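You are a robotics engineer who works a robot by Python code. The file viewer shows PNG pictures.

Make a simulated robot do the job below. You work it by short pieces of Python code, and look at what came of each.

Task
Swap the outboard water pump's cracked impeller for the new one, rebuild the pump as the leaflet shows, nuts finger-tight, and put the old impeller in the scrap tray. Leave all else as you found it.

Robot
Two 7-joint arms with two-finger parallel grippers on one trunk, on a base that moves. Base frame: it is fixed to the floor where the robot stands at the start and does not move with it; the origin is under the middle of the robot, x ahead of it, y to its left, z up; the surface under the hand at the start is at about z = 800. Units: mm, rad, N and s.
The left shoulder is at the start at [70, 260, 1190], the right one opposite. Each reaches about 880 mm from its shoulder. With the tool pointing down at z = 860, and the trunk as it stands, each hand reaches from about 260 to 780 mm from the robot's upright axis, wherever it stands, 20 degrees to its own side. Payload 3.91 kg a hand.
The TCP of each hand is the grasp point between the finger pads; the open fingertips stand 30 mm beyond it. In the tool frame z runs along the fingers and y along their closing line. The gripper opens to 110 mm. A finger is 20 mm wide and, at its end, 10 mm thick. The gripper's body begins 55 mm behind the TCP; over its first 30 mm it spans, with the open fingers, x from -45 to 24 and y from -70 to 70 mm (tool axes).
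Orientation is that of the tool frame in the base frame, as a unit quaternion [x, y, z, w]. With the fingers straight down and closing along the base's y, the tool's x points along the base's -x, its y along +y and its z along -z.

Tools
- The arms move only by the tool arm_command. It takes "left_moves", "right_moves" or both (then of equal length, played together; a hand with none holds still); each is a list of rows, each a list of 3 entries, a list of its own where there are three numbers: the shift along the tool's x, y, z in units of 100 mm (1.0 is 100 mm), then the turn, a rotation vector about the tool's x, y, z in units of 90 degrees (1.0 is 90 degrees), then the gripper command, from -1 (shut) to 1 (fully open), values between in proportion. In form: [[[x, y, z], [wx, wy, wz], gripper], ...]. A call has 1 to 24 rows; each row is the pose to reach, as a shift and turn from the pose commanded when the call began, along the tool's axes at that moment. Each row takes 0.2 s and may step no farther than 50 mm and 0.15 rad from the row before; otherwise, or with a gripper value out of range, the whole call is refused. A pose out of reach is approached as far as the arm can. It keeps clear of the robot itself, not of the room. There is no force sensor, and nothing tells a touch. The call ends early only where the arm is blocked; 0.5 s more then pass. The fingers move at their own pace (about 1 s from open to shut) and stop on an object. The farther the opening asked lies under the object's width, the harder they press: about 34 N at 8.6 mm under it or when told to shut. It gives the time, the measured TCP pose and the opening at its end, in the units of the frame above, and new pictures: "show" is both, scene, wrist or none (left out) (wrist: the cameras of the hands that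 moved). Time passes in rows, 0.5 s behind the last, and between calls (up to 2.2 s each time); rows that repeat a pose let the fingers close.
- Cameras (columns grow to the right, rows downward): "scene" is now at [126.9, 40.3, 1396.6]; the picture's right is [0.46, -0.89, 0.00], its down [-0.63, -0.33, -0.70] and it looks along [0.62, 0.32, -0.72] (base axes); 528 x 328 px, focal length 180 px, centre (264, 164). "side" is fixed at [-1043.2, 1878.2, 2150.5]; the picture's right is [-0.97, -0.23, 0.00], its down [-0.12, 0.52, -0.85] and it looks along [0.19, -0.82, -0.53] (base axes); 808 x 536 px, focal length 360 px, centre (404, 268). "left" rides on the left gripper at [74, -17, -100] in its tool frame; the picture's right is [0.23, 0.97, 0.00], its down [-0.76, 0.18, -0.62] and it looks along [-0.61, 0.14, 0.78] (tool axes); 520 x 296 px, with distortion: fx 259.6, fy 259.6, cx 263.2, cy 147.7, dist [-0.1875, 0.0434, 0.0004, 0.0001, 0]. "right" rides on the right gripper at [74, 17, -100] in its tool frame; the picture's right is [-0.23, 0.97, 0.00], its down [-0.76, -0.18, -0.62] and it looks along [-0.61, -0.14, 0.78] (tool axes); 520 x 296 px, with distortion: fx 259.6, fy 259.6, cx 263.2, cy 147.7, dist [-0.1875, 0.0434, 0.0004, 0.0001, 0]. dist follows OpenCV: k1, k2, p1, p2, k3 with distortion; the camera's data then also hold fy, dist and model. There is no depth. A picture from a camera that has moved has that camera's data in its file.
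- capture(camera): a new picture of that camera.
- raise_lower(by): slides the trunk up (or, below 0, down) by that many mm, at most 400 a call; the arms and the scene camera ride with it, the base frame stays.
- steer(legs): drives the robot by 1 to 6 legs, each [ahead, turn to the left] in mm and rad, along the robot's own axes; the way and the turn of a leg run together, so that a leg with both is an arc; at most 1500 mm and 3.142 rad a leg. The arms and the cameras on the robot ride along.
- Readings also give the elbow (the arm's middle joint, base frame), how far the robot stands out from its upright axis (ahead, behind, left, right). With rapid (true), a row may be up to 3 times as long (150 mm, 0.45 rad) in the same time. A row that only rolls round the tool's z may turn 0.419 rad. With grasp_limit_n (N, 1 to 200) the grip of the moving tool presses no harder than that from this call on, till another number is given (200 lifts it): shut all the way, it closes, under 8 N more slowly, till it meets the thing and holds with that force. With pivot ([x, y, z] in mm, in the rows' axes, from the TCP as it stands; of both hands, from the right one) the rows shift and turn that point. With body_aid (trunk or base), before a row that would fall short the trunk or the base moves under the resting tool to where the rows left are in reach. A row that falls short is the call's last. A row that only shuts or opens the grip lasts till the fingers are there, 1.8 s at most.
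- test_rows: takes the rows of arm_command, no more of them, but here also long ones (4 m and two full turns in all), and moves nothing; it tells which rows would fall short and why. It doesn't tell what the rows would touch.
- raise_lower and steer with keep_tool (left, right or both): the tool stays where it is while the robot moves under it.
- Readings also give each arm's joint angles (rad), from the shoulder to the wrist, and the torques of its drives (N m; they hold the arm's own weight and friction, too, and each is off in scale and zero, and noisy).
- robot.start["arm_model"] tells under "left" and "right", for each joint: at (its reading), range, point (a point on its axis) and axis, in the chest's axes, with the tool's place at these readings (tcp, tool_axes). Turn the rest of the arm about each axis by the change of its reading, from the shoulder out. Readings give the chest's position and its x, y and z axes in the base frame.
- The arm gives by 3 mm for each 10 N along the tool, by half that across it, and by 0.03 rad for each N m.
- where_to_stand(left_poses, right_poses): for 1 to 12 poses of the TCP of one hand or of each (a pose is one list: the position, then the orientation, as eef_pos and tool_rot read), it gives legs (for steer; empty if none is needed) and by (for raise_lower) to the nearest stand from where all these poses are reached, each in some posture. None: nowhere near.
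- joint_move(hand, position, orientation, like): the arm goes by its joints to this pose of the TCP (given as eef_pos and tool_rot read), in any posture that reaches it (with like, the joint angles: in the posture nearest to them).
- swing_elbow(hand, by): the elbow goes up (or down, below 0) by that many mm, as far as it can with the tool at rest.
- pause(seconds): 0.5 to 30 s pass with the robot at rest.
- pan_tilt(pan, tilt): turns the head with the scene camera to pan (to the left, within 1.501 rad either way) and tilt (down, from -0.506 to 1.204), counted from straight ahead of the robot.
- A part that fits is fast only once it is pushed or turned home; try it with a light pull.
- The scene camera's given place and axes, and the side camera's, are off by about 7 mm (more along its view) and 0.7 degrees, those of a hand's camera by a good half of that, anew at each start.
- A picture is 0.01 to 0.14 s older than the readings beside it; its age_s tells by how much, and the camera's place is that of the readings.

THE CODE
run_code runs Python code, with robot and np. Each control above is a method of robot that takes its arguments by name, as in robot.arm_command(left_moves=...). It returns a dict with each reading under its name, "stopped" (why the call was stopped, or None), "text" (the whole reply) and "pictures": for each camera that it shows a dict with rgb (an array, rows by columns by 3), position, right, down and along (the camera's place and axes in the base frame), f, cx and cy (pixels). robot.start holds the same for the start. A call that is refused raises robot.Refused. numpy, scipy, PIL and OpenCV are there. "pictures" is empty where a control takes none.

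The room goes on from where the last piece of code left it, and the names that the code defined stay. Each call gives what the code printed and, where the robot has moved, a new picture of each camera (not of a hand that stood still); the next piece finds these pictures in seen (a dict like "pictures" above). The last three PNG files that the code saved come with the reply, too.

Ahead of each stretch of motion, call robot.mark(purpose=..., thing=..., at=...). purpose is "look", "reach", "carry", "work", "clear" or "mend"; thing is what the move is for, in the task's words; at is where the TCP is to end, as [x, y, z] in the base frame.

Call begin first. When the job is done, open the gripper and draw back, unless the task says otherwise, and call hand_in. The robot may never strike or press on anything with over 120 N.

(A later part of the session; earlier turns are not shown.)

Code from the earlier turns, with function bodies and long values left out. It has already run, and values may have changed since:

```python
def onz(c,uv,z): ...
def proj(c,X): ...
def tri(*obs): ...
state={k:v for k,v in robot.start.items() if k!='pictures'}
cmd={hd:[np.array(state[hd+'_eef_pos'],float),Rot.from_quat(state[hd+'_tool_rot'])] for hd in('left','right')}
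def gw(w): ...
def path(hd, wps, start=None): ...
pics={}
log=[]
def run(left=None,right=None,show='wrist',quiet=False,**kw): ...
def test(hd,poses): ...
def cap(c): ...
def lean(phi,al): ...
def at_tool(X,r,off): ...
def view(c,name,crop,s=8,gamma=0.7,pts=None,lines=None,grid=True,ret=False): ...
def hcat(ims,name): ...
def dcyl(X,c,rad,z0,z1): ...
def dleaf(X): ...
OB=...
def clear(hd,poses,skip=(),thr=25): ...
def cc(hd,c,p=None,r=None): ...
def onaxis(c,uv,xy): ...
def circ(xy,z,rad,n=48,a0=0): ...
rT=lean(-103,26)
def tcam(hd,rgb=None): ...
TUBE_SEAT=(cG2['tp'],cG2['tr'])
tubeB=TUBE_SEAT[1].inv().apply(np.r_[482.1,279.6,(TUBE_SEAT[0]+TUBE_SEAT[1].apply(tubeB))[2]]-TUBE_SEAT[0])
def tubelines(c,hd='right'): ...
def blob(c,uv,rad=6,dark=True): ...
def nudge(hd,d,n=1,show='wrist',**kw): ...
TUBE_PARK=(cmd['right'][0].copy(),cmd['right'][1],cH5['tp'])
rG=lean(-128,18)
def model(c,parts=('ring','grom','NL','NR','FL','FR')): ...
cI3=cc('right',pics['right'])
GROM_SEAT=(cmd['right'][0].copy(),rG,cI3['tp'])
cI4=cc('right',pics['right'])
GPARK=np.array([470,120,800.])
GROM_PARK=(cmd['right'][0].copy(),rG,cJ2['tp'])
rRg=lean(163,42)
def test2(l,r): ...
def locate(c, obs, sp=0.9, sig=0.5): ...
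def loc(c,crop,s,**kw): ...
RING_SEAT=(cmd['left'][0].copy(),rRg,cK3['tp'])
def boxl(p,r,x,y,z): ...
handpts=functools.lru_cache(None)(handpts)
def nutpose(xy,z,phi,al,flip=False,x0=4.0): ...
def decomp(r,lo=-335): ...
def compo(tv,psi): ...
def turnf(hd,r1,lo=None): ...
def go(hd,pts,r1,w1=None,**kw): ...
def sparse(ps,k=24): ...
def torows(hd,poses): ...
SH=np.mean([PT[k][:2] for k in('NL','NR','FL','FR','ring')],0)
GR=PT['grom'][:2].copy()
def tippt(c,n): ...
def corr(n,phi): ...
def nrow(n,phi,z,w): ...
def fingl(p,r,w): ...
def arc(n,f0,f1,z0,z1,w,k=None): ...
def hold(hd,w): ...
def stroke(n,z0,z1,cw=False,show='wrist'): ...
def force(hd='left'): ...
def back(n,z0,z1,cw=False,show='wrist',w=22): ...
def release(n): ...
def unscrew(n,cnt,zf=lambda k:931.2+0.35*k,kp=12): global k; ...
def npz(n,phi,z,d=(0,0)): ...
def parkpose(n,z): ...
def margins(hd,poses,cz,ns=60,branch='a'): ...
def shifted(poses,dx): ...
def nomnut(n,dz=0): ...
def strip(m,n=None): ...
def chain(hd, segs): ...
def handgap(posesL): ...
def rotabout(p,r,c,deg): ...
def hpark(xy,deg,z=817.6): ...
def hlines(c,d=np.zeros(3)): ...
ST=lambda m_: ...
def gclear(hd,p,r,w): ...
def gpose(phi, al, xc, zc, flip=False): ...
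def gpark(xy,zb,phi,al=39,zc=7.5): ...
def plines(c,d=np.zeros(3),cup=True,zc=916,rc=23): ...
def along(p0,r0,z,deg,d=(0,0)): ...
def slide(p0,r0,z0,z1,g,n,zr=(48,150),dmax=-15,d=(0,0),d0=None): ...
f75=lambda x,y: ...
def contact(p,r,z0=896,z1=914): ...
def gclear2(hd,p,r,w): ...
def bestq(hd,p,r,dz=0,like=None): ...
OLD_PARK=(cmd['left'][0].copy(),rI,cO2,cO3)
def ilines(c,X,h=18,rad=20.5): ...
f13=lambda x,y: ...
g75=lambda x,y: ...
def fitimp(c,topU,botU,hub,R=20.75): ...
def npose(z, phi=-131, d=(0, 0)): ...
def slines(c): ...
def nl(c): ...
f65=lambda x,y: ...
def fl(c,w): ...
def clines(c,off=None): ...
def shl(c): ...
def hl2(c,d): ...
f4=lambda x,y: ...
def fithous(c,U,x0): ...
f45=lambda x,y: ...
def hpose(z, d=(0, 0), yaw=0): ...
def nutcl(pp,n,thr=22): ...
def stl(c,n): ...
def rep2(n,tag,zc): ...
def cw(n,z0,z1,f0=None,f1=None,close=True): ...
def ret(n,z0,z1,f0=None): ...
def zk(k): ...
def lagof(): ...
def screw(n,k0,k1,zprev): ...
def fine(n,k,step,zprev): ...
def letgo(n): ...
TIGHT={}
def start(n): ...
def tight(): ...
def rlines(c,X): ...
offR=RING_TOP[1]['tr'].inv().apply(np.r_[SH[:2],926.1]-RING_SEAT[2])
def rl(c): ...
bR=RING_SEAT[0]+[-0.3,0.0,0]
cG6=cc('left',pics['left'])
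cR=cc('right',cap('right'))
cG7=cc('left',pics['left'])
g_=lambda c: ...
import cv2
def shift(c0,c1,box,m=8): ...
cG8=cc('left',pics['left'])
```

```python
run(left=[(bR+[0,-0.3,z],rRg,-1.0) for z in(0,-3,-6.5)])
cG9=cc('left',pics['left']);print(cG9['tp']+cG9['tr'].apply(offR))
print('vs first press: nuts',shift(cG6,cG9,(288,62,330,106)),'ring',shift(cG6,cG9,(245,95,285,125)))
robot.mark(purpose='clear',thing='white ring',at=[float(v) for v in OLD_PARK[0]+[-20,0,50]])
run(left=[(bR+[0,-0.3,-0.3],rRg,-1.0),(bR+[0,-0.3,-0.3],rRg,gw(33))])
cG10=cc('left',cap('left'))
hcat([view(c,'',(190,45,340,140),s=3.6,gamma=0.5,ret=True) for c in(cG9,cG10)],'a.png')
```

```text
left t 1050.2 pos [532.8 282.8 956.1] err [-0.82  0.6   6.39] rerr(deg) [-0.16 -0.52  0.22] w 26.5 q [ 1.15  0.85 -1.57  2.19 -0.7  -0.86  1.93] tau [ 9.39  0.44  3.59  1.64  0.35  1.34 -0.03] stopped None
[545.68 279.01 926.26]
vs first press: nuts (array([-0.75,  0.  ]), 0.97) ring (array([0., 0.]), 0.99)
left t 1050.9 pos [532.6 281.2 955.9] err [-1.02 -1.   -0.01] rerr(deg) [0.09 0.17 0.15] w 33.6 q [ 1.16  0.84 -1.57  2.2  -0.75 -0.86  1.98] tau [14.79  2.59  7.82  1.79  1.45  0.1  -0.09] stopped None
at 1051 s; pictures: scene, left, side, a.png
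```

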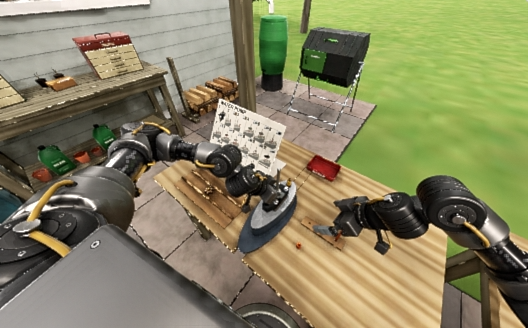

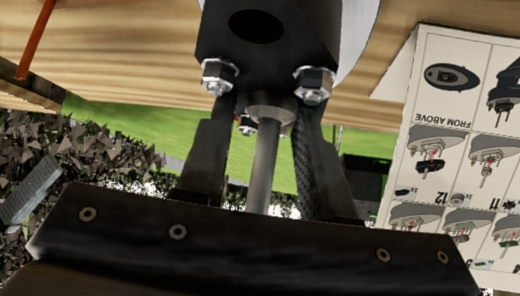

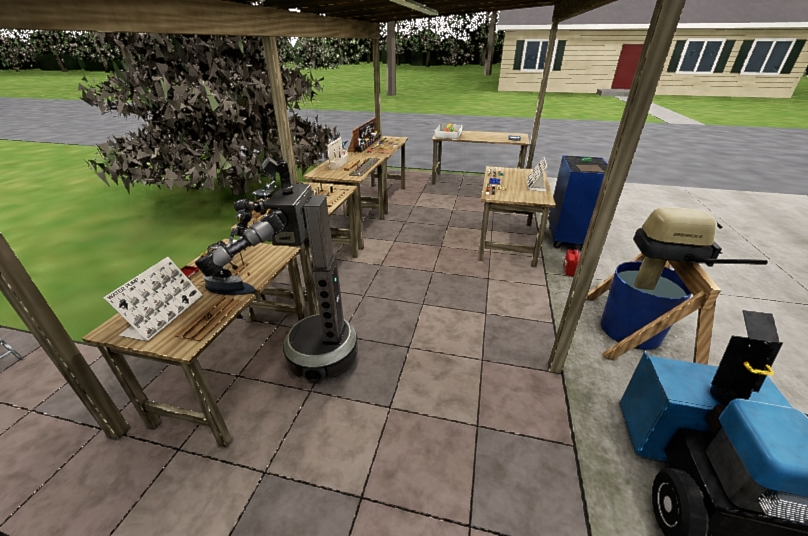

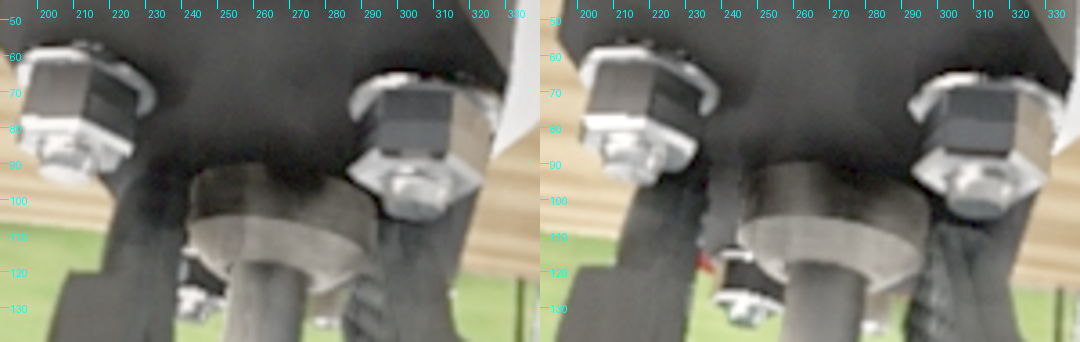

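```python
OB['ring']=lambda X:dcyl(X,SH,13.5,926,939)
p0=cmd['left'][0];LOBS=(np.array([405,425,995.]),lean(125,39))
pp=chain('left',[([p0+[-8,3,22],p0+[-45,22,48],LOBS[0]],LOBS[1],dict(w=54,wspan=(0.3,0.9),rspan=(0.3,1)))])
cl=clear('left',pp);t=test('left',sparse(pp));print(len(pp),t,cl)
assert 'every row' in t and min(v[0] for v in cl.values())>2
run(left=pp)
cL=cc('left',pics['left']);view(cL,'a.png',(190,40,350,180),s=6.5,gamma=0.7,lines=hl2(cL,np.zeros(3))[:2]+model(cL,('ring',))[1:])
cR=cc('right',cap('right'));view(cR,'b.png',(250,90,355,155),s=10,gamma=0.7,lines=model(cR,('ring',))[1:])
print(GROM_PARK[0],GROM_PARK[2],GROM_SEAT[0],GROM_SEAT[2],GPARK,GR);print(TUBE_PARK[0],TUBE_PARK[2],TUBE_SEAT[0],tubeB)
print(state['right_joint angles'],state['chest position'])
for nm,ps in(('grom',[(GROM_PARK[0],rG),(GROM_SEAT[0]+[0,0,30],rG),(GROM_SEAT[0],rG)]),('tube',[(TUBE_PARK[0],rT),(TUBE_SEAT[0]+[0,0,35],rT),(TUBE_SEAT[0],rT)])):
    for p,r in ps: print(nm,test('right',[(p,r,0.0)]),bestq('right',p,r,like=np.array(state['right_joint angles'])))
```

```text
8 every row is in reach {('fing', 'shaft'): (10.5, 0), ('fing', 'hous'): (16.5, 0), ('fing', 'sNL'): (24.7, 0), ('fing', 'sNR'): (15.1, 0), ('fing', 'sFL'): (23.8, 0), ('fing', 'nNL'): (23.4, 0), ('fing', 'nNR'): (13.9, 0), ('fing', 'nFL'): (23.1, 0), ('fing', 'ring'): (5.7, 0), ('body', 'shaft'): (17.0, 0)}
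left t 1052.9 pos [405.5 426.3 993.4] err [ 0.5  1.3 -1.6] rerr(deg) [ 0.09 -0.16 -0.02] w 54.7 q [ 1.14  1.46 -1.47  2.18 -0.72  0.09  1.08] tau [ 7.96  6.46  7.46  0.97  1.39  0.59 -0.06] stopped None
[467.54 114.84 842.67] [466.87 114.19 842.5 ] [479.96 274.53 960.17] [479.43 274.49 958.96] [470. 120. 800.] [482.38 279.37]
[573.91  12.85 899.59] [575.29  12.9  900.64] [ 480.6   272.83 1016.46] [36.91  0.1  91.37]
[1.031, 0.382, -1.031, 2.025, -1.405, -0.436, 1.63] [75.9, 6.4, 1293.0]
grom every row is in reach (np.float64(0.39), array([ 1.28, -0.01, -1.95,  1.76, -1.06, -0.62,  2.51]))
grom every row is in reach (np.float64(0.03), array([ 1.42, -0.37, -1.55,  1.3 , -1.41, -0.41,  2.46]))
grom every row is in reach (np.float64(0.03), array([ 1.34, -0.37, -1.55,  1.26, -1.39, -0.48,  2.39]))
tube every row is in reach (np.float64(0.67), array([ 1.37,  0.48, -1.85,  1.85, -0.78, -0.32,  1.61]))
tube every row is in reach (np.float64(0.18), array([ 1.57, -0.22, -1.56,  1.54, -1.2 , -0.25,  2.12]))
tube every row is in reach (np.float64(0.18), array([ 1.46, -0.22, -1.55,  1.51, -1.21, -0.34,  2.04]))
at 1053 s; pictures: scene, left, side, a.png, b.png
```

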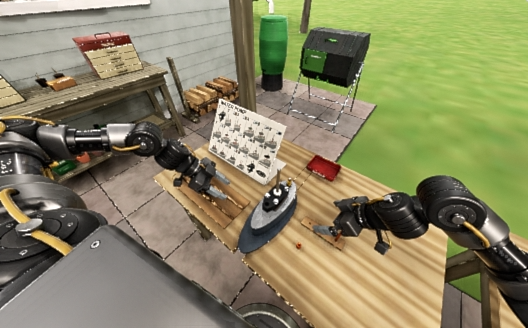

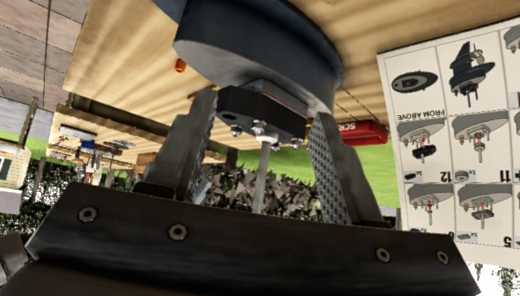

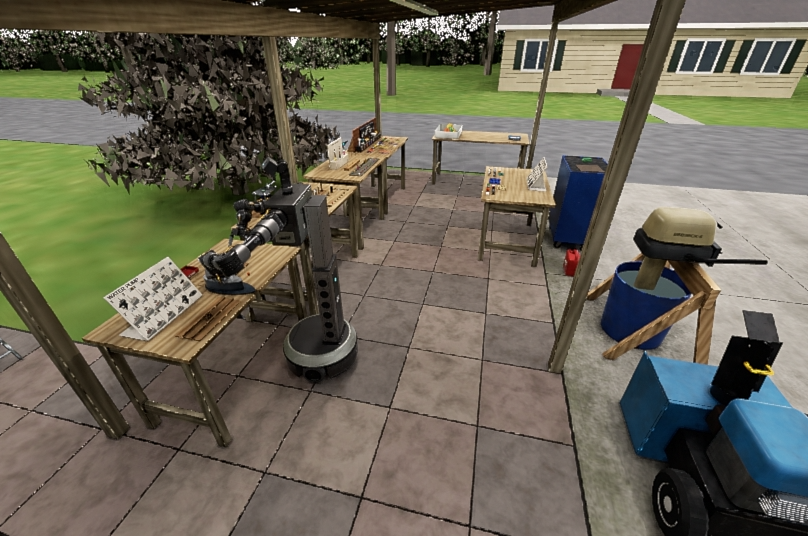

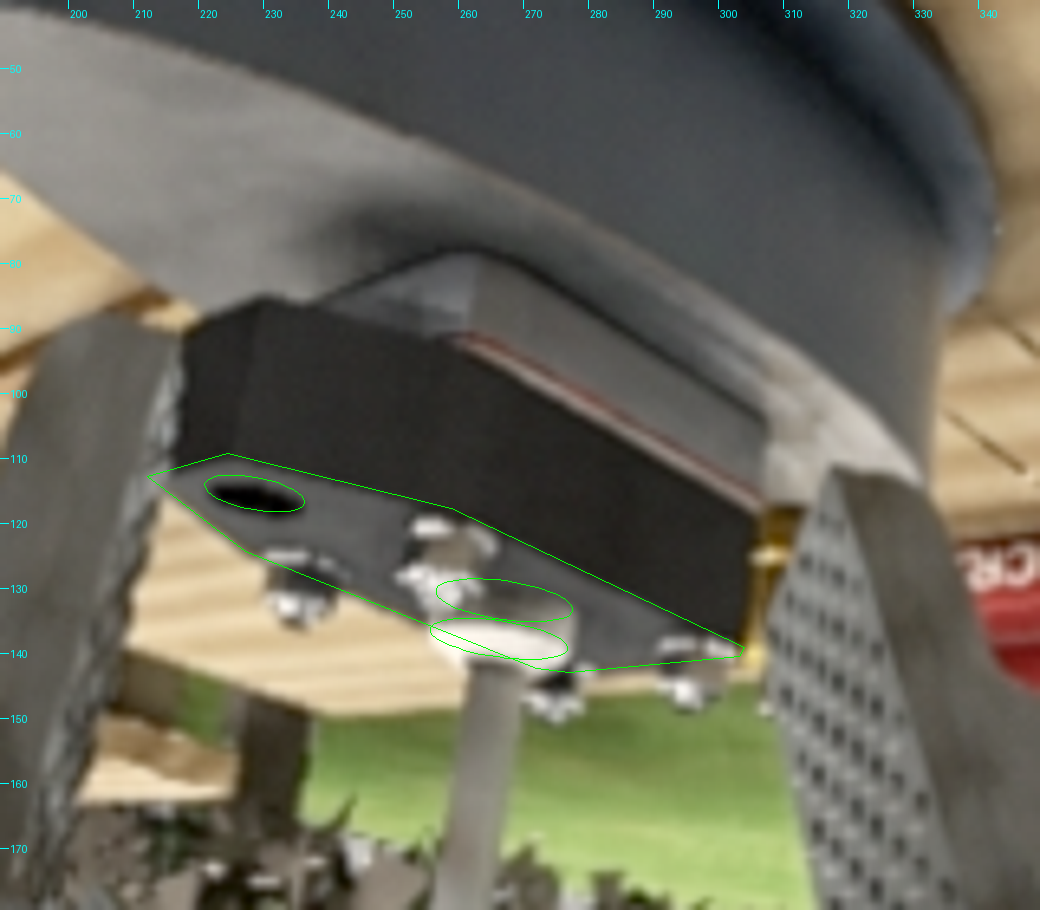

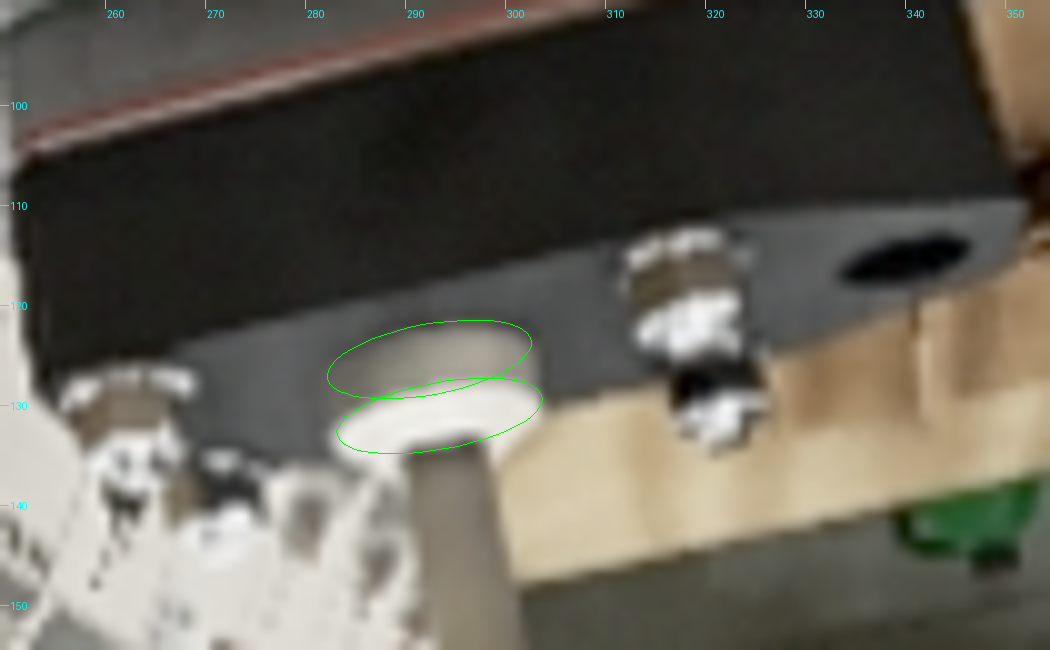

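```python
offG=rG.inv().apply(np.r_[GR[:2],936.3]-GROM_SEAT[2]);print('grommet top in tool',offG)
qR=np.array(state['right_joint angles'])
for ph in(-128,-115,-103,-92):
    r=lean(ph,18);p=at_tool(np.r_[GR[:2],936.3],r,offG);pk=at_tool([470,119,819.5],r,offG)
    print(ph,bestq('right',p,r,like=qR),bestq('right',pk,r,like=qR)[0],{k:v[0] for k,v in clear('right',[(p,r,gw(26)),(pk,r,gw(28))],skip=('gromP',),thr=16).items()})
ims=[]
for nm in('cI3','cI4'):
    c=globals()[nm];print(nm,c['tp'],c.get('hd'));ims.append(view(c,'',(225,70,300,145),s=7,gamma=0.8,ret=True))
hcat(ims,'a.png')
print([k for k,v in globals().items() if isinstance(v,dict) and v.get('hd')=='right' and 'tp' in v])
```

```text
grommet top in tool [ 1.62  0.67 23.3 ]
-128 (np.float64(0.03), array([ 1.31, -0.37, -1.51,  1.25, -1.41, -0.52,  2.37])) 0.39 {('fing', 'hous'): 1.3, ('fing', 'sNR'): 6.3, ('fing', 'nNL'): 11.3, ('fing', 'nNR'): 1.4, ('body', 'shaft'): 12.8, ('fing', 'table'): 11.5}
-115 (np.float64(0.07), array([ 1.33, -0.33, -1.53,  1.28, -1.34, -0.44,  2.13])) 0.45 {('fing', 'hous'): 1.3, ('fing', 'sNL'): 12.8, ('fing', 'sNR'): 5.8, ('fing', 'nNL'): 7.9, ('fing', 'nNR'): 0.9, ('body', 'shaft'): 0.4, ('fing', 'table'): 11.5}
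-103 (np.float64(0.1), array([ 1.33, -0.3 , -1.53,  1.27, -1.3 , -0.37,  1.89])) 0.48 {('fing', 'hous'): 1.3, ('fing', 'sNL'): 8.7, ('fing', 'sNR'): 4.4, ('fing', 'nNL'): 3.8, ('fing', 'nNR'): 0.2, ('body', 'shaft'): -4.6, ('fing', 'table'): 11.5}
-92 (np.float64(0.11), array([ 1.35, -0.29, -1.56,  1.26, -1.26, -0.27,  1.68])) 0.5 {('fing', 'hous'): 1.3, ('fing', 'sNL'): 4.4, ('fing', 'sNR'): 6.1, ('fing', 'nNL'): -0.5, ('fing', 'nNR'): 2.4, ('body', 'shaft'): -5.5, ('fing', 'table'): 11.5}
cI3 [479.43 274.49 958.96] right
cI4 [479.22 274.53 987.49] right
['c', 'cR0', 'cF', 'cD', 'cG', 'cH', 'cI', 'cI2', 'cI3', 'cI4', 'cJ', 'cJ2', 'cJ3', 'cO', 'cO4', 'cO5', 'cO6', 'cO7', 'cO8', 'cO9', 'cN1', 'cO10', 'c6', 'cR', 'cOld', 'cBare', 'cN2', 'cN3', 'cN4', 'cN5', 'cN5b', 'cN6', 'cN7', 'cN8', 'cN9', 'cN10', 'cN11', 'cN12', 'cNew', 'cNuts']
at 1053 s; pictures: a.png
```

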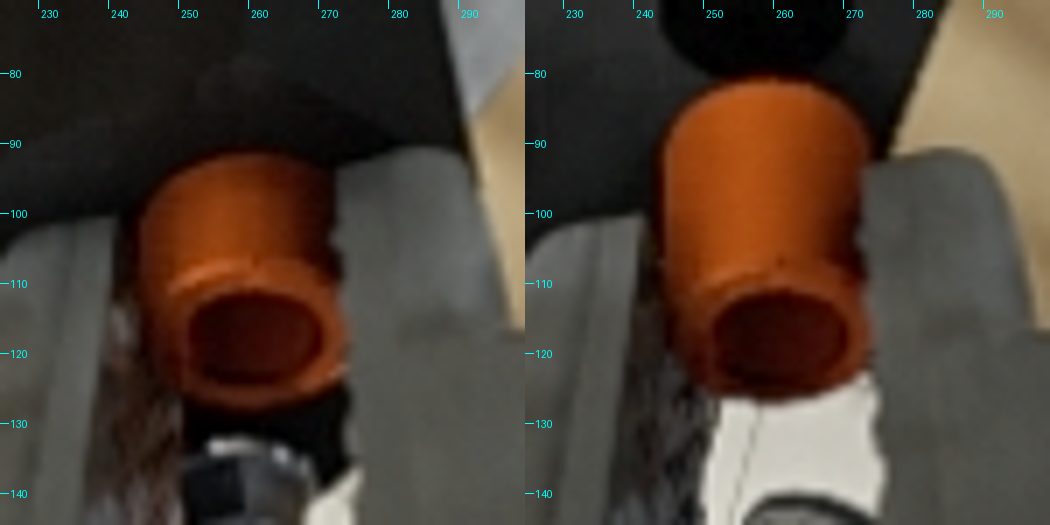

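```python
preG=GROM_PARK[0]+[0,0,22]
pr=chain('right',[([[478,108,935],preG],rG,dict(w=28,wspan=(0,0.7),rspan=(0,0.8)))])
cl=clear('right',pr);t=test('right',sparse(pr));print(len(pr),t,cl)
assert 'every row' in t and min([v[0] for v in cl.values()]+[99])>5
robot.mark(purpose='reach',thing='orange grommet',at=[float(v) for v in GROM_PARK[0]])
run(right=pr)
cM1=cc('right',pics['right']);print(cM1['tp']-GROM_PARK[2])
GX=GROM_PARK[2]+rG.apply(offG);print(GX)
def glines(c,X): return [proj(c,l) for l in(circ(X,X[2],8),circ(X,X[2],5),circ(X,X[2]-20,8))]
view(cM1,'a.png',(225,45,295,125),s=11,gamma=0.8,lines=glines(cM1,GX))
```

```text
7 every row is in reach {('fing', 'gromP'): (13.1, 6)}
right t 1054.8 pos [465.1 116.5 866.5] err [-2.44  1.66  1.83] rerr(deg) [ 0.26 -0.17 -0.01] w 28.5 q [ 1.25  0.01 -1.81  1.81 -1.22 -0.65  2.55] tau [18.45 -2.94  8.13  2.26  0.33 -0.66  0.28] stopped None
[-1.06  1.33 24.02]
[469.82 119.07 819.84]
at 1055 s; pictures: scene, right, side, a.png
```

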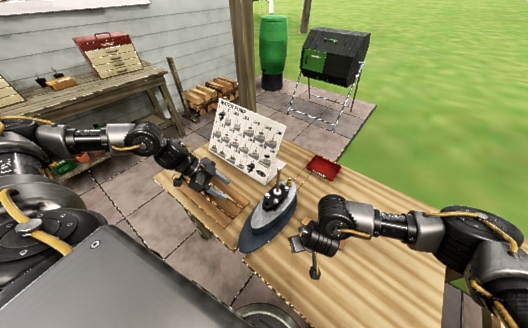

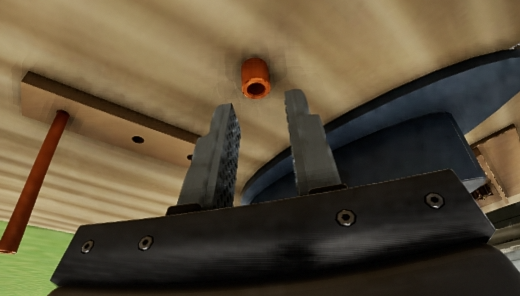

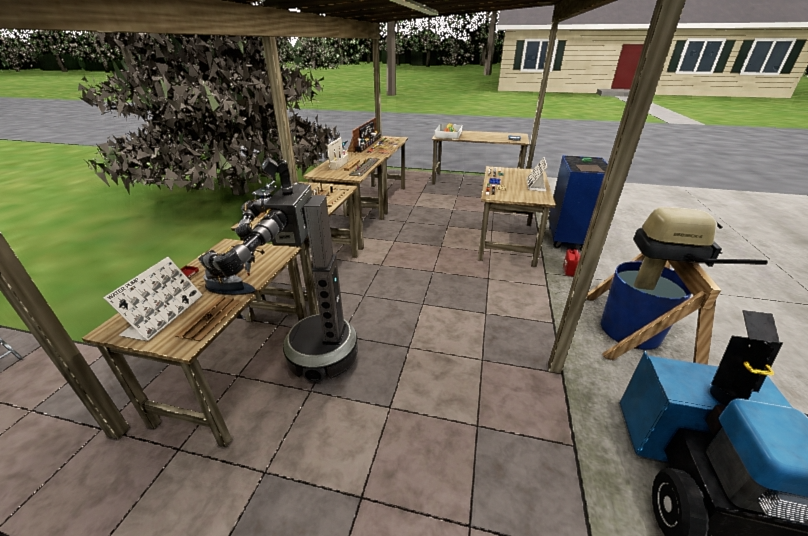

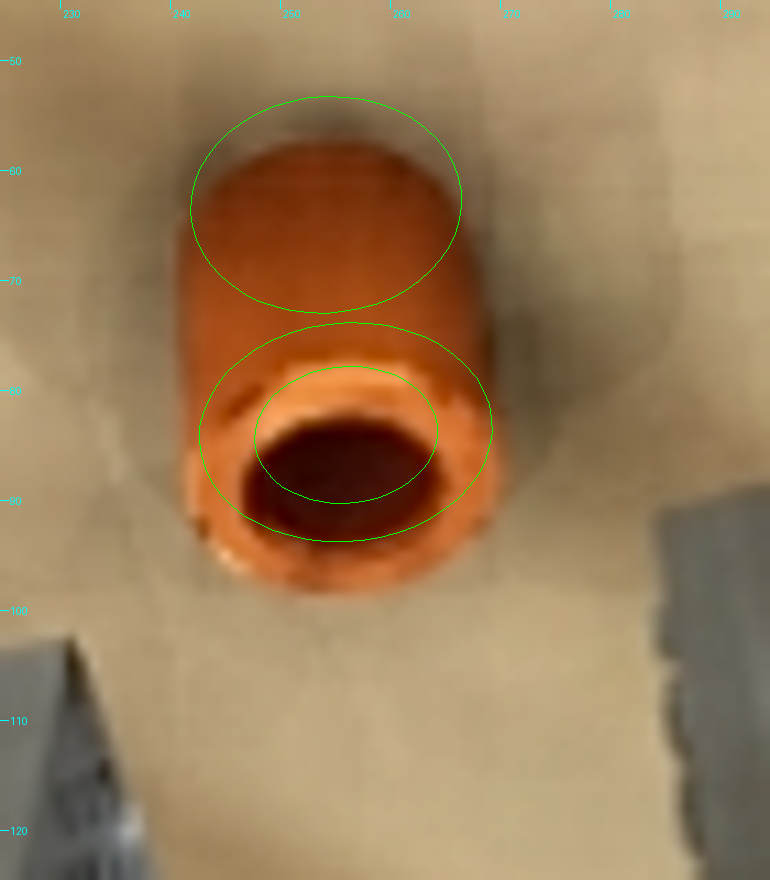

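```python
cT=TIGHT['NL'];uv=proj(cT,GX);print(uv)
ug=blob(cT,uv+[1,1],5);print(ug)
top1=(225+345/11-0.5,45+476/11-0.5)
X,res=tri((cM1,top1),(cT,ug));print(X,res)
view(cT,'a.png',(int(uv[0])-25,int(uv[1])-25,int(uv[0])+25,int(uv[1])+25),s=14,gamma=0.8,pts=[ug],lines=glines(cT,X))
print('in the earlier grip: top centre',(225+(255)/7-0.5,70+333/7-0.5),proj(tcam('right'),offG))
```

```text
[402.05 160.64]
(np.float64(401.2101519058121), np.float64(160.3130688701811))
[470.85 120.54 820.75] [0.69, 0.69]
in the earlier grip: top centre (260.92857142857144, 117.07142857142857) [261.66 114.26]
at 1055 s; pictures: a.png
```

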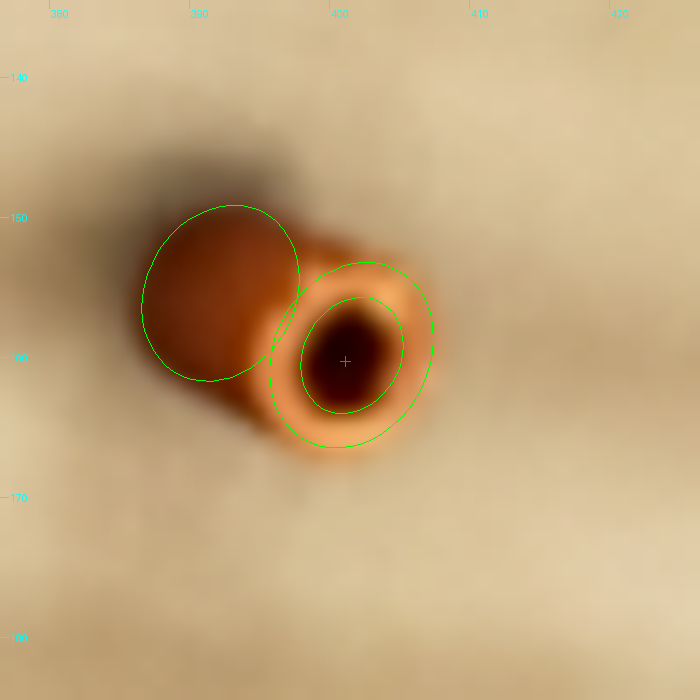

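```python
import inspect
c=cc('right',cap('right'));print(c['tp'],cM1['tp'])
G0=np.array([470.85,120.54,820.75])
view(cM1,'a.png',(200,60,330,170),s=6,lines=glines(cM1,G0),pts=[(260.9,117.1)])
view(cI3,'b.png',(200,60,330,170),s=6,pts=[(260.9,117.1)])
l=cap('left');view(l,'c.png',(150,50,330,190),s=5)
print(rG.inv().apply(G0-GROM_PARK[2]), rG.inv().apply(np.array([482.38,279.37,936.3])-GROM_SEAT[2]))
print(rG.inv().apply(G0-cM1['tp']))
```

```text
[465.81 115.52 866.52] [465.81 115.52 866.52]
[-0.37  0.77 22.99] [ 1.62  0.68 23.3 ]
[ 7.43 -0.88 45.71]
at 1055 s; pictures: a.png, b.png, c.png
```

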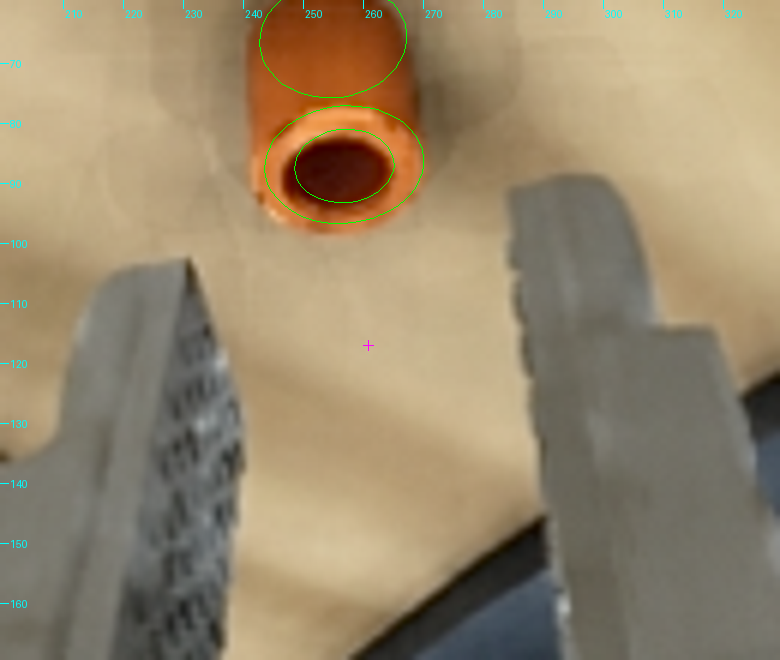

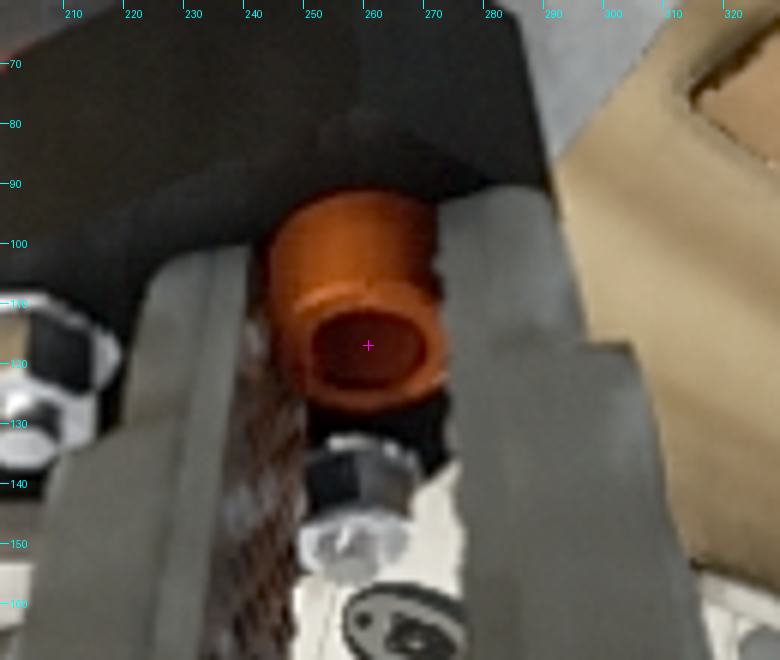

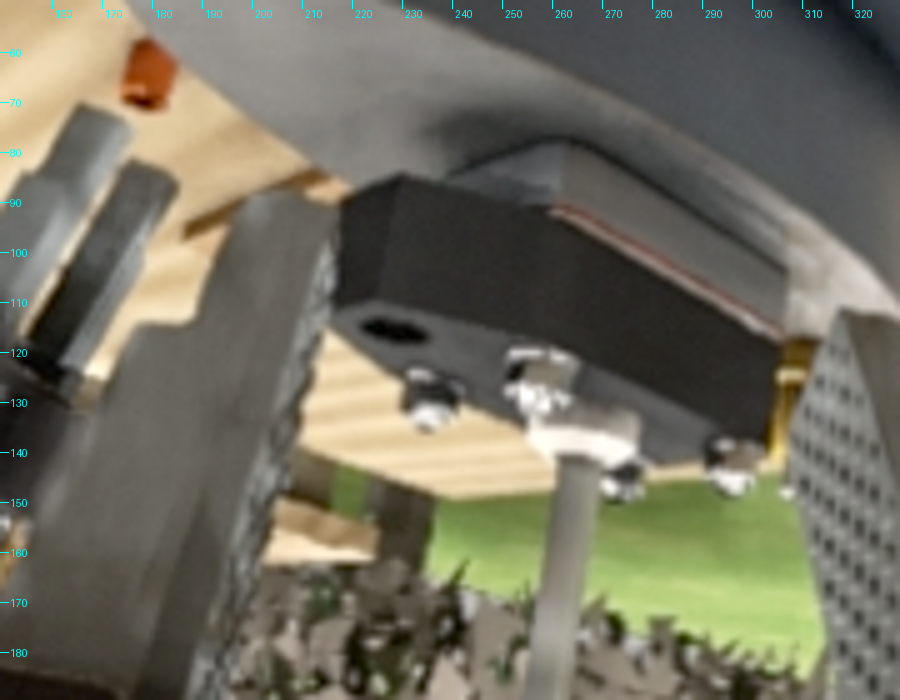

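```python
G1=onz(cM1,(255.6,87.7),820.5);print(G1)
tgt=at_tool(G1,rG,offG)+[0,0,1.0];err=cM1['tp']-cmd['right'][0];print(tgt,err)
pc=tgt-0.75*err;print(pc)
robot.mark(purpose='reach',thing='orange grommet',at=[float(x) for x in pc])
run(right=path('right',[dict(p=pc,n=2)]))
cP1=cc('right',pics['right']);print(cP1['tp'])
view(cP1,'a.png',(200,60,330,170),s=6,lines=glines(cP1,G1),pts=[(260.9,117.1)])
```

```text
[471.74 120.25 820.5 ]
[468.79 115.38 844.16] [-1.74  0.68  1.85]
[470.09 114.87 842.78]
right t 1055.6 pos [468.6 115.8 845.6] err [-1.49  0.93  2.82] rerr(deg) [ 0.26 -0.17 -0.01] w 28.5 q [ 1.21  0.02 -1.83  1.75 -1.16 -0.67  2.46] tau [18.57 -3.49  7.56  1.86  0.47 -0.48  0.17] stopped None
[468.83 115.97 845.59]
at 1056 s; pictures: scene, right, side, a.png
```

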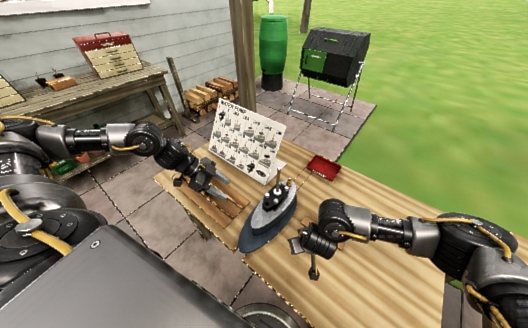

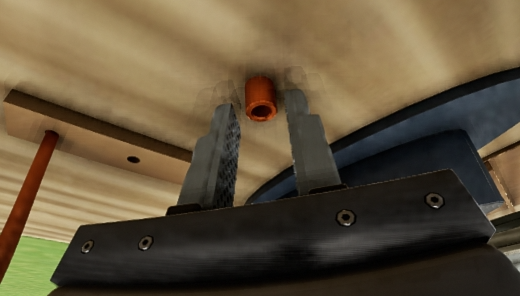

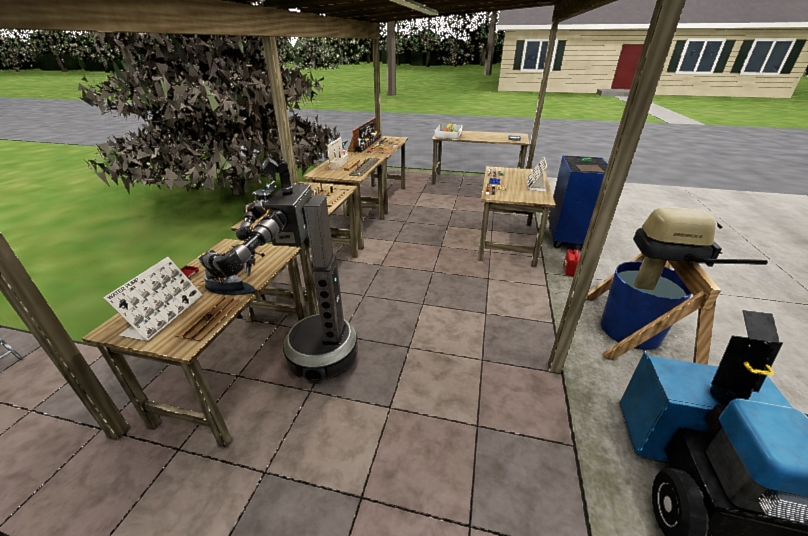

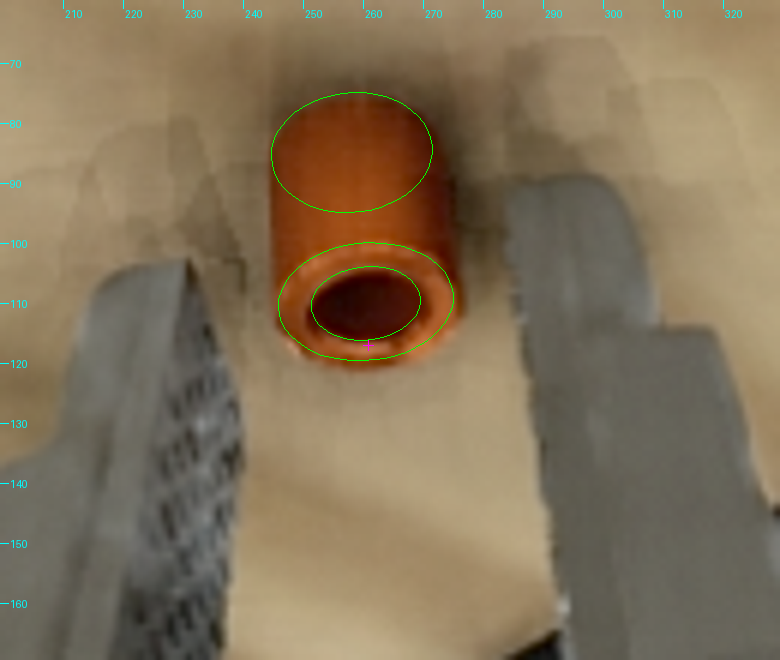

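```python
for nm,c,uv,z in (('P1',cP1,(260.6,110.8),820.3),('I3',cI3,(260.9,117.1),936.3)):
    X=onz(c,uv,z);print(nm,X,c['tp'],X-c['tp'],c['tr'].inv().apply(X-c['tp']))
print(tri((cM1,(255.6,87.7)),(cP1,(260.6,110.8))))
fp=handpts('right',16)
for k,v in fp.items():
    W=rG.apply(v);print(k,W[:,2].min())
```

```text
P1 [472.24 120.73 820.3 ] [468.83 115.97 845.59] [  3.41   4.76 -25.29] [ 2.43  0.27 25.84]
I3 [484.28 280.35 936.3 ] [479.43 274.49 958.96] [  4.85   5.86 -22.66] [-0.21 -0.21 23.9 ]
(array([470.01, 118.69, 823.  ]), [0.01, 0.01])
fing -31.621865432604086
body 44.89170053123471
cam 54.075353040319186
wrist 91.06748010630983
at 1056 s; pictures: none, as the robot has not moved
```

```python
pc=cmd['right'][0]+[0,0,-2.8]
robot.mark(purpose='reach',thing='orange grommet',at=[float(x) for x in pc])
run(right=path('right',[dict(p=pc,w=23,n=1),dict(w=0,n=1)]),grasp_limit_n=40)
cP2=cc('right',pics['right']);print(cP2['tp'])
view(cP2,'a.png',(200,60,330,170),s=6,pts=[(260.9,117.1)])
```

```text
right t 1056.3 pos [467.6 116.7 840.6] err [-2.49  1.83  0.62] rerr(deg) [-0.09  0.04 -0.02] w 15.6 q [ 1.2   0.02 -1.83  1.74 -1.15 -0.67  2.45] tau [18.5  -2.74  7.66  2.35  0.37 -0.59  0.22] stopped None
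[468.2  116.31 841.5 ]
at 1056 s; pictures: scene, right, side, a.png
```

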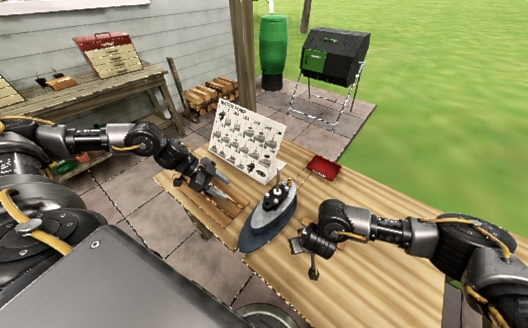

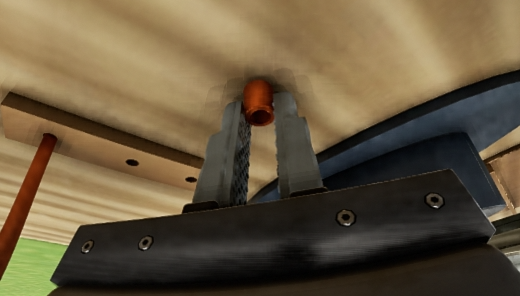

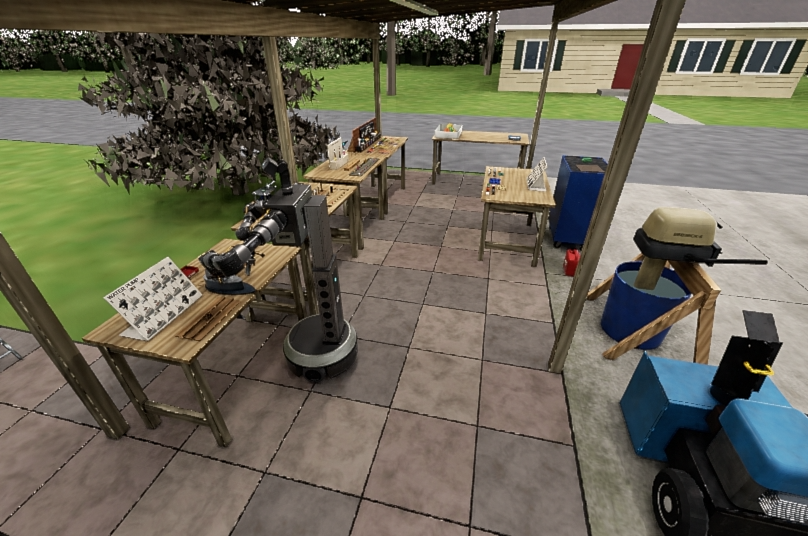

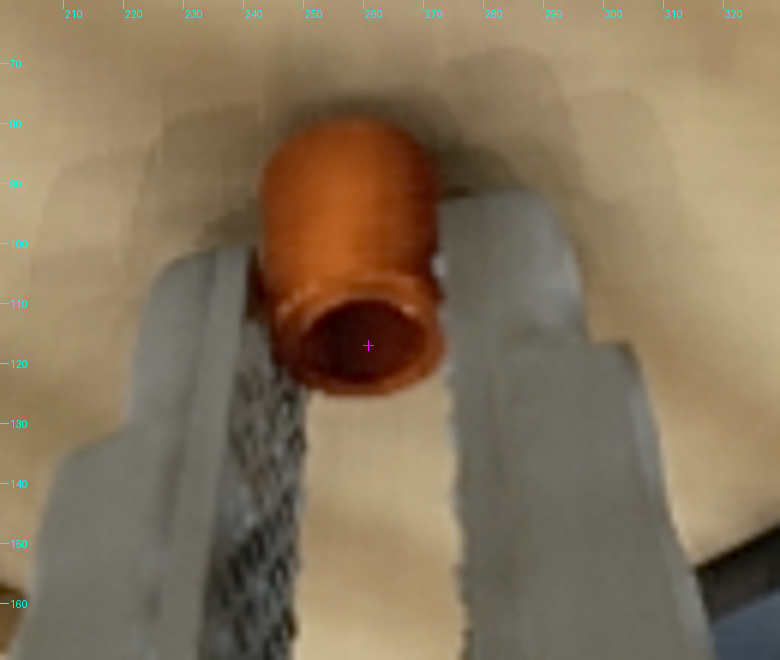

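```python
hov=GROM_SEAT[0]+[0,0,16.5]
p0=cmd['right'][0]
Q=go('right',[p0+[0,2,70],[474,190,985],hov+[-1,-14,12],hov],rG)
print(len(Q),clear('right',Q,skip=('gromP',)))
print(test('right',Q))
for p,r,g in Q:
    B=p+r.apply(offG)+[0,0,-21]
    print(p.round(0),[round(float(OB[k](B[None]).min()),1) for k in('unit','hous','nNR')])
```

```text
9 {('fing', 'sNR'): (20.3, 8), ('fing', 'nNR'): (17.5, 8), ('body', 'shaft'): (12.4, 8), ('fing', 'hous'): (19.0, 8), ('fing', 'sNL'): (19.4, 8), ('fing', 'nNL'): (18.6, 8)}
every row is in reach
[470. 115. 857.] [97.8, 145.2, 176.4]
[470. 117. 884.] [96.0, 133.0, 158.7]
[471. 128. 915.] [85.1, 116.4, 134.4]
[472. 148. 942.] [68.8, 96.1, 107.2]
[473. 172. 965.] [60.8, 71.9, 80.6]
[475. 201. 981.] [63.0, 44.9, 54.2]
[477. 233. 987.] [67.5, 20.6, 29.3]
[479. 261. 986.] [65.9, 15.9, 21.1]
[480. 275. 977.] [57.0, 7.0, 25.2]
at 1056 s; pictures: scene, side
```

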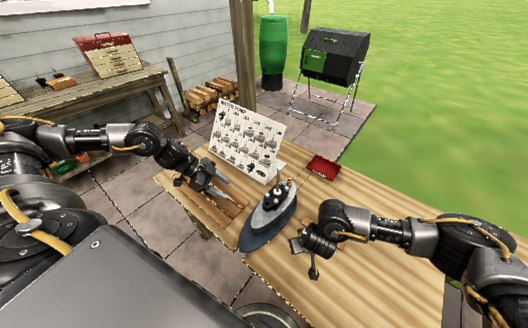

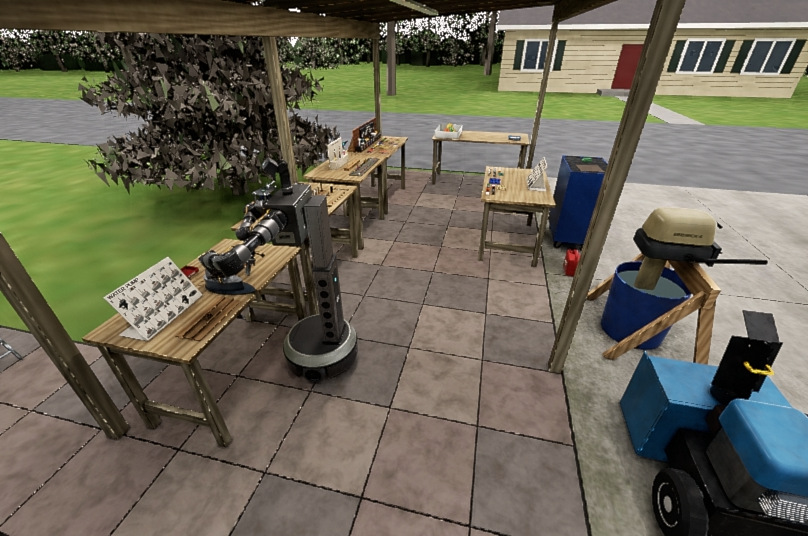

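```python
robot.mark(purpose='carry',thing='orange grommet',at=[float(x) for x in hov])
run(right=Q)
cP3=cc('right',cap('right'));lP3=cc('left',cap('left'));print(cP3['tp'])
GRc=np.array([482.38,279.37,926.1])
a=view(cP3,'a.png',(210,50,320,160),s=6,pts=[(259.8,115.5)],lines=[proj(cP3,circ(GRc,926.1,8))],ret=True)
b=view(lP3,'b.png',(190,90,280,200),s=6,lines=[proj(lP3,circ(GRc,926.1,8))],ret=True)
hcat([a,b]).save('a.png') if hcat([a,b]) is not None else None
```

```text
right t 1058.7 pos [478.8 274.8 979.1] err [-1.16  0.27  2.43] rerr(deg) [-0.09  0.04 -0.02] w 15.6 q [ 1.53 -0.38 -1.77  1.35 -1.21 -0.26  2.55] tau [19.38 -0.88  7.91  0.2   0.42 -0.53  0.32] stopped None
[478.72 274.51 979.16]
Traceback (most recent call last):
  File "code209", line 7, in <module>
    hcat([a,b]).save('a.png') if hcat([a,b]) is not None else None
                                 ~~~~^^^^^^^
TypeError: hcat() missing 1 required positional argument: 'name'
at 1059 s; pictures: scene, right, side
```

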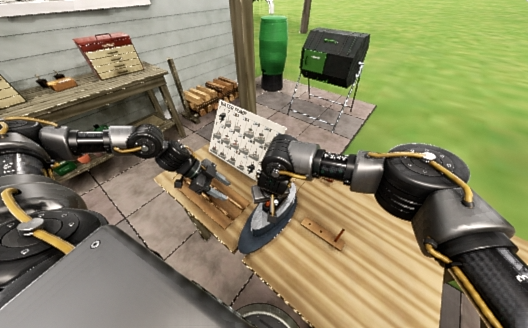

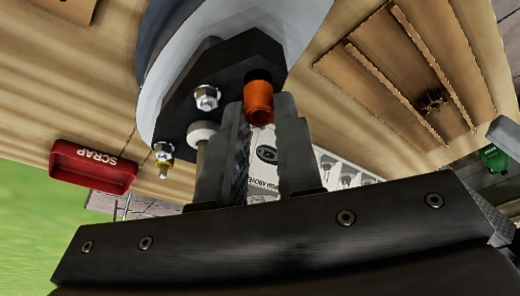

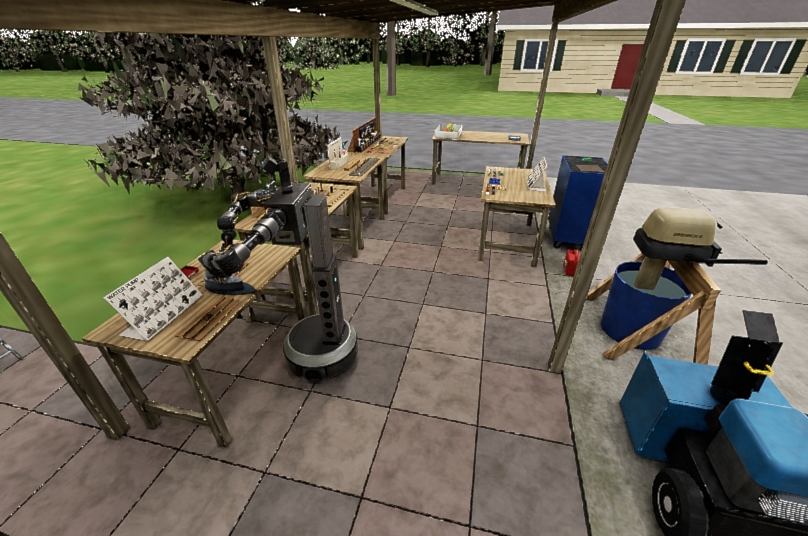

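```python
a=view(cP3,'a.png',(215,50,305,140),s=8,gamma=0.45,pts=[(259.8,115.5)],ret=True)
b=view(lP3,'b.png',(195,95,265,185),s=8,gamma=0.55,ret=True)
hcat([a,b],'a.png')
print(proj(cP3,GRc[None]),proj(lP3,GRc[None]))
view(cI4,'b.png',(215,50,305,140),s=8,gamma=0.45)
```

```text
[257.4   78.06] [228.89 114.46]
at 1059 s; pictures: a.png, b.png
```

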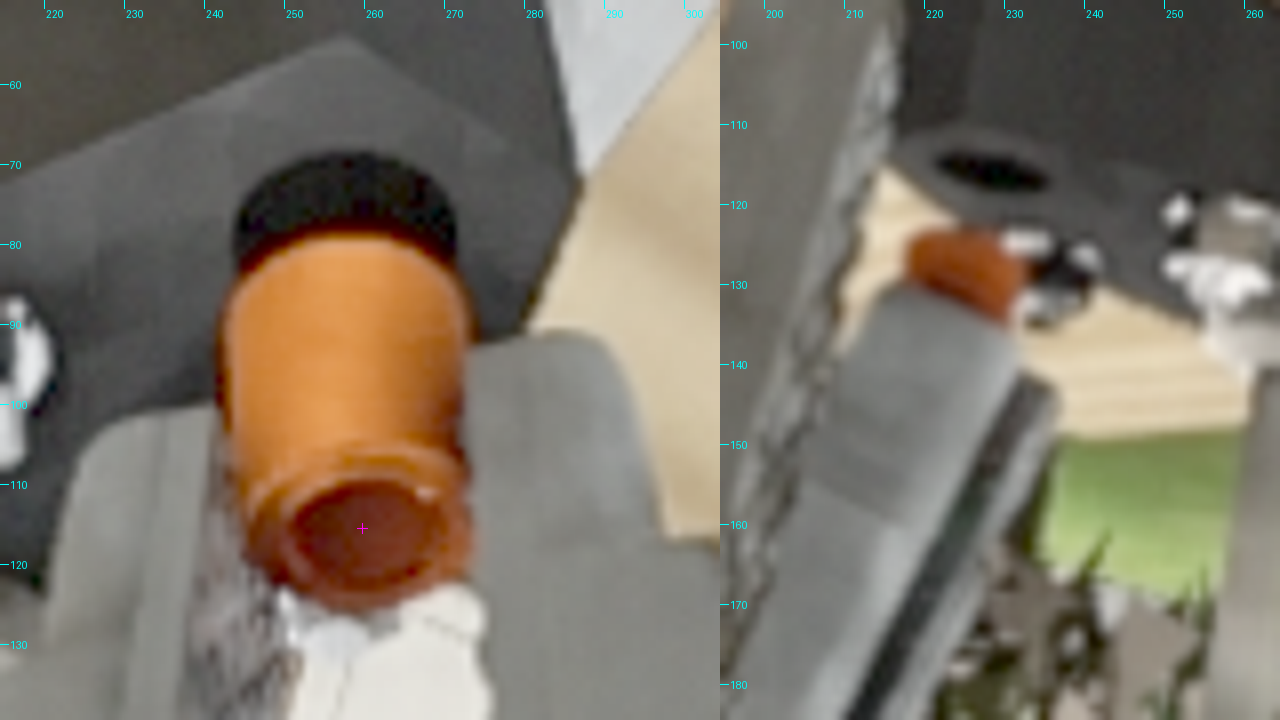

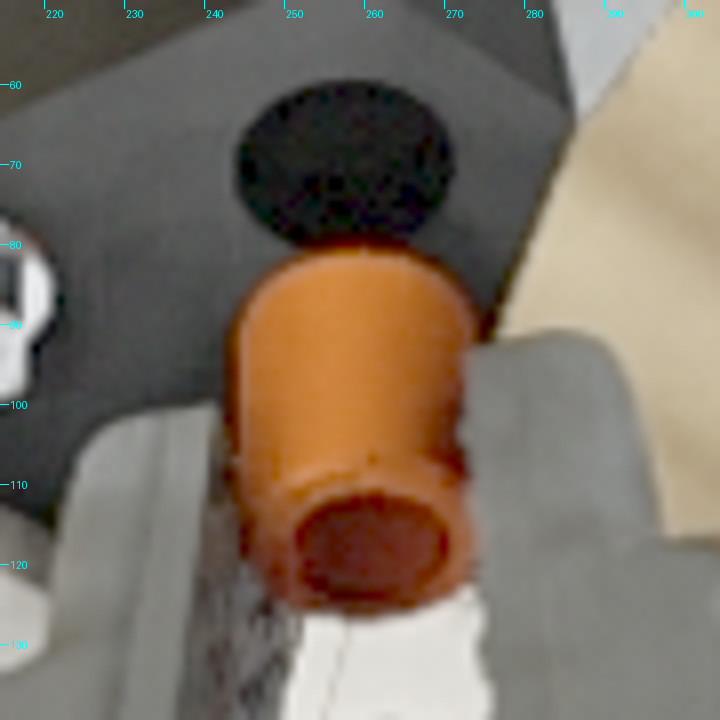

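```python
H,e=tri((cP3,(257.6,79.0)),(lP3,(228.3,115.7)));B,e2=tri((cP3,(257.7,89.6)),(lP3,(225.8,125.0)));print(H,e,B,e2,B-H)
T=onaxis(cP3,(259.8,115.5),B) if False else None
for z in (955,956,957,958): print(z,onz(cP3,(259.8,115.5),z))
L=lambda c,X:[proj(c,circ(X,X[2],8.4))]
a=view(cP3,'a.png',(230,55,290,135),s=10,gamma=0.45,lines=L(cP3,H)+L(cP3,B)+L(cP3,B+[0,0,20]),ret=True)
b=view(lP3,'b.png',(205,100,250,145),s=16,gamma=0.55,lines=L(lP3,H)+L(lP3,B)+L(lP3,B+[0,0,20]),ret=True)
hcat([a,b],'a.png')
```

```text
[482.02 279.1  927.62] [0.08, 0.08] [481.61 277.92 938.53] [0.32, 0.32] [-0.41 -1.18 10.91]
955 [484.36 280.38 955.  ]
956 [483.51 279.61 956.  ]
957 [482.66 278.83 957.  ]
958 [481.81 278.06 958.  ]
at 1059 s; pictures: a.png
```

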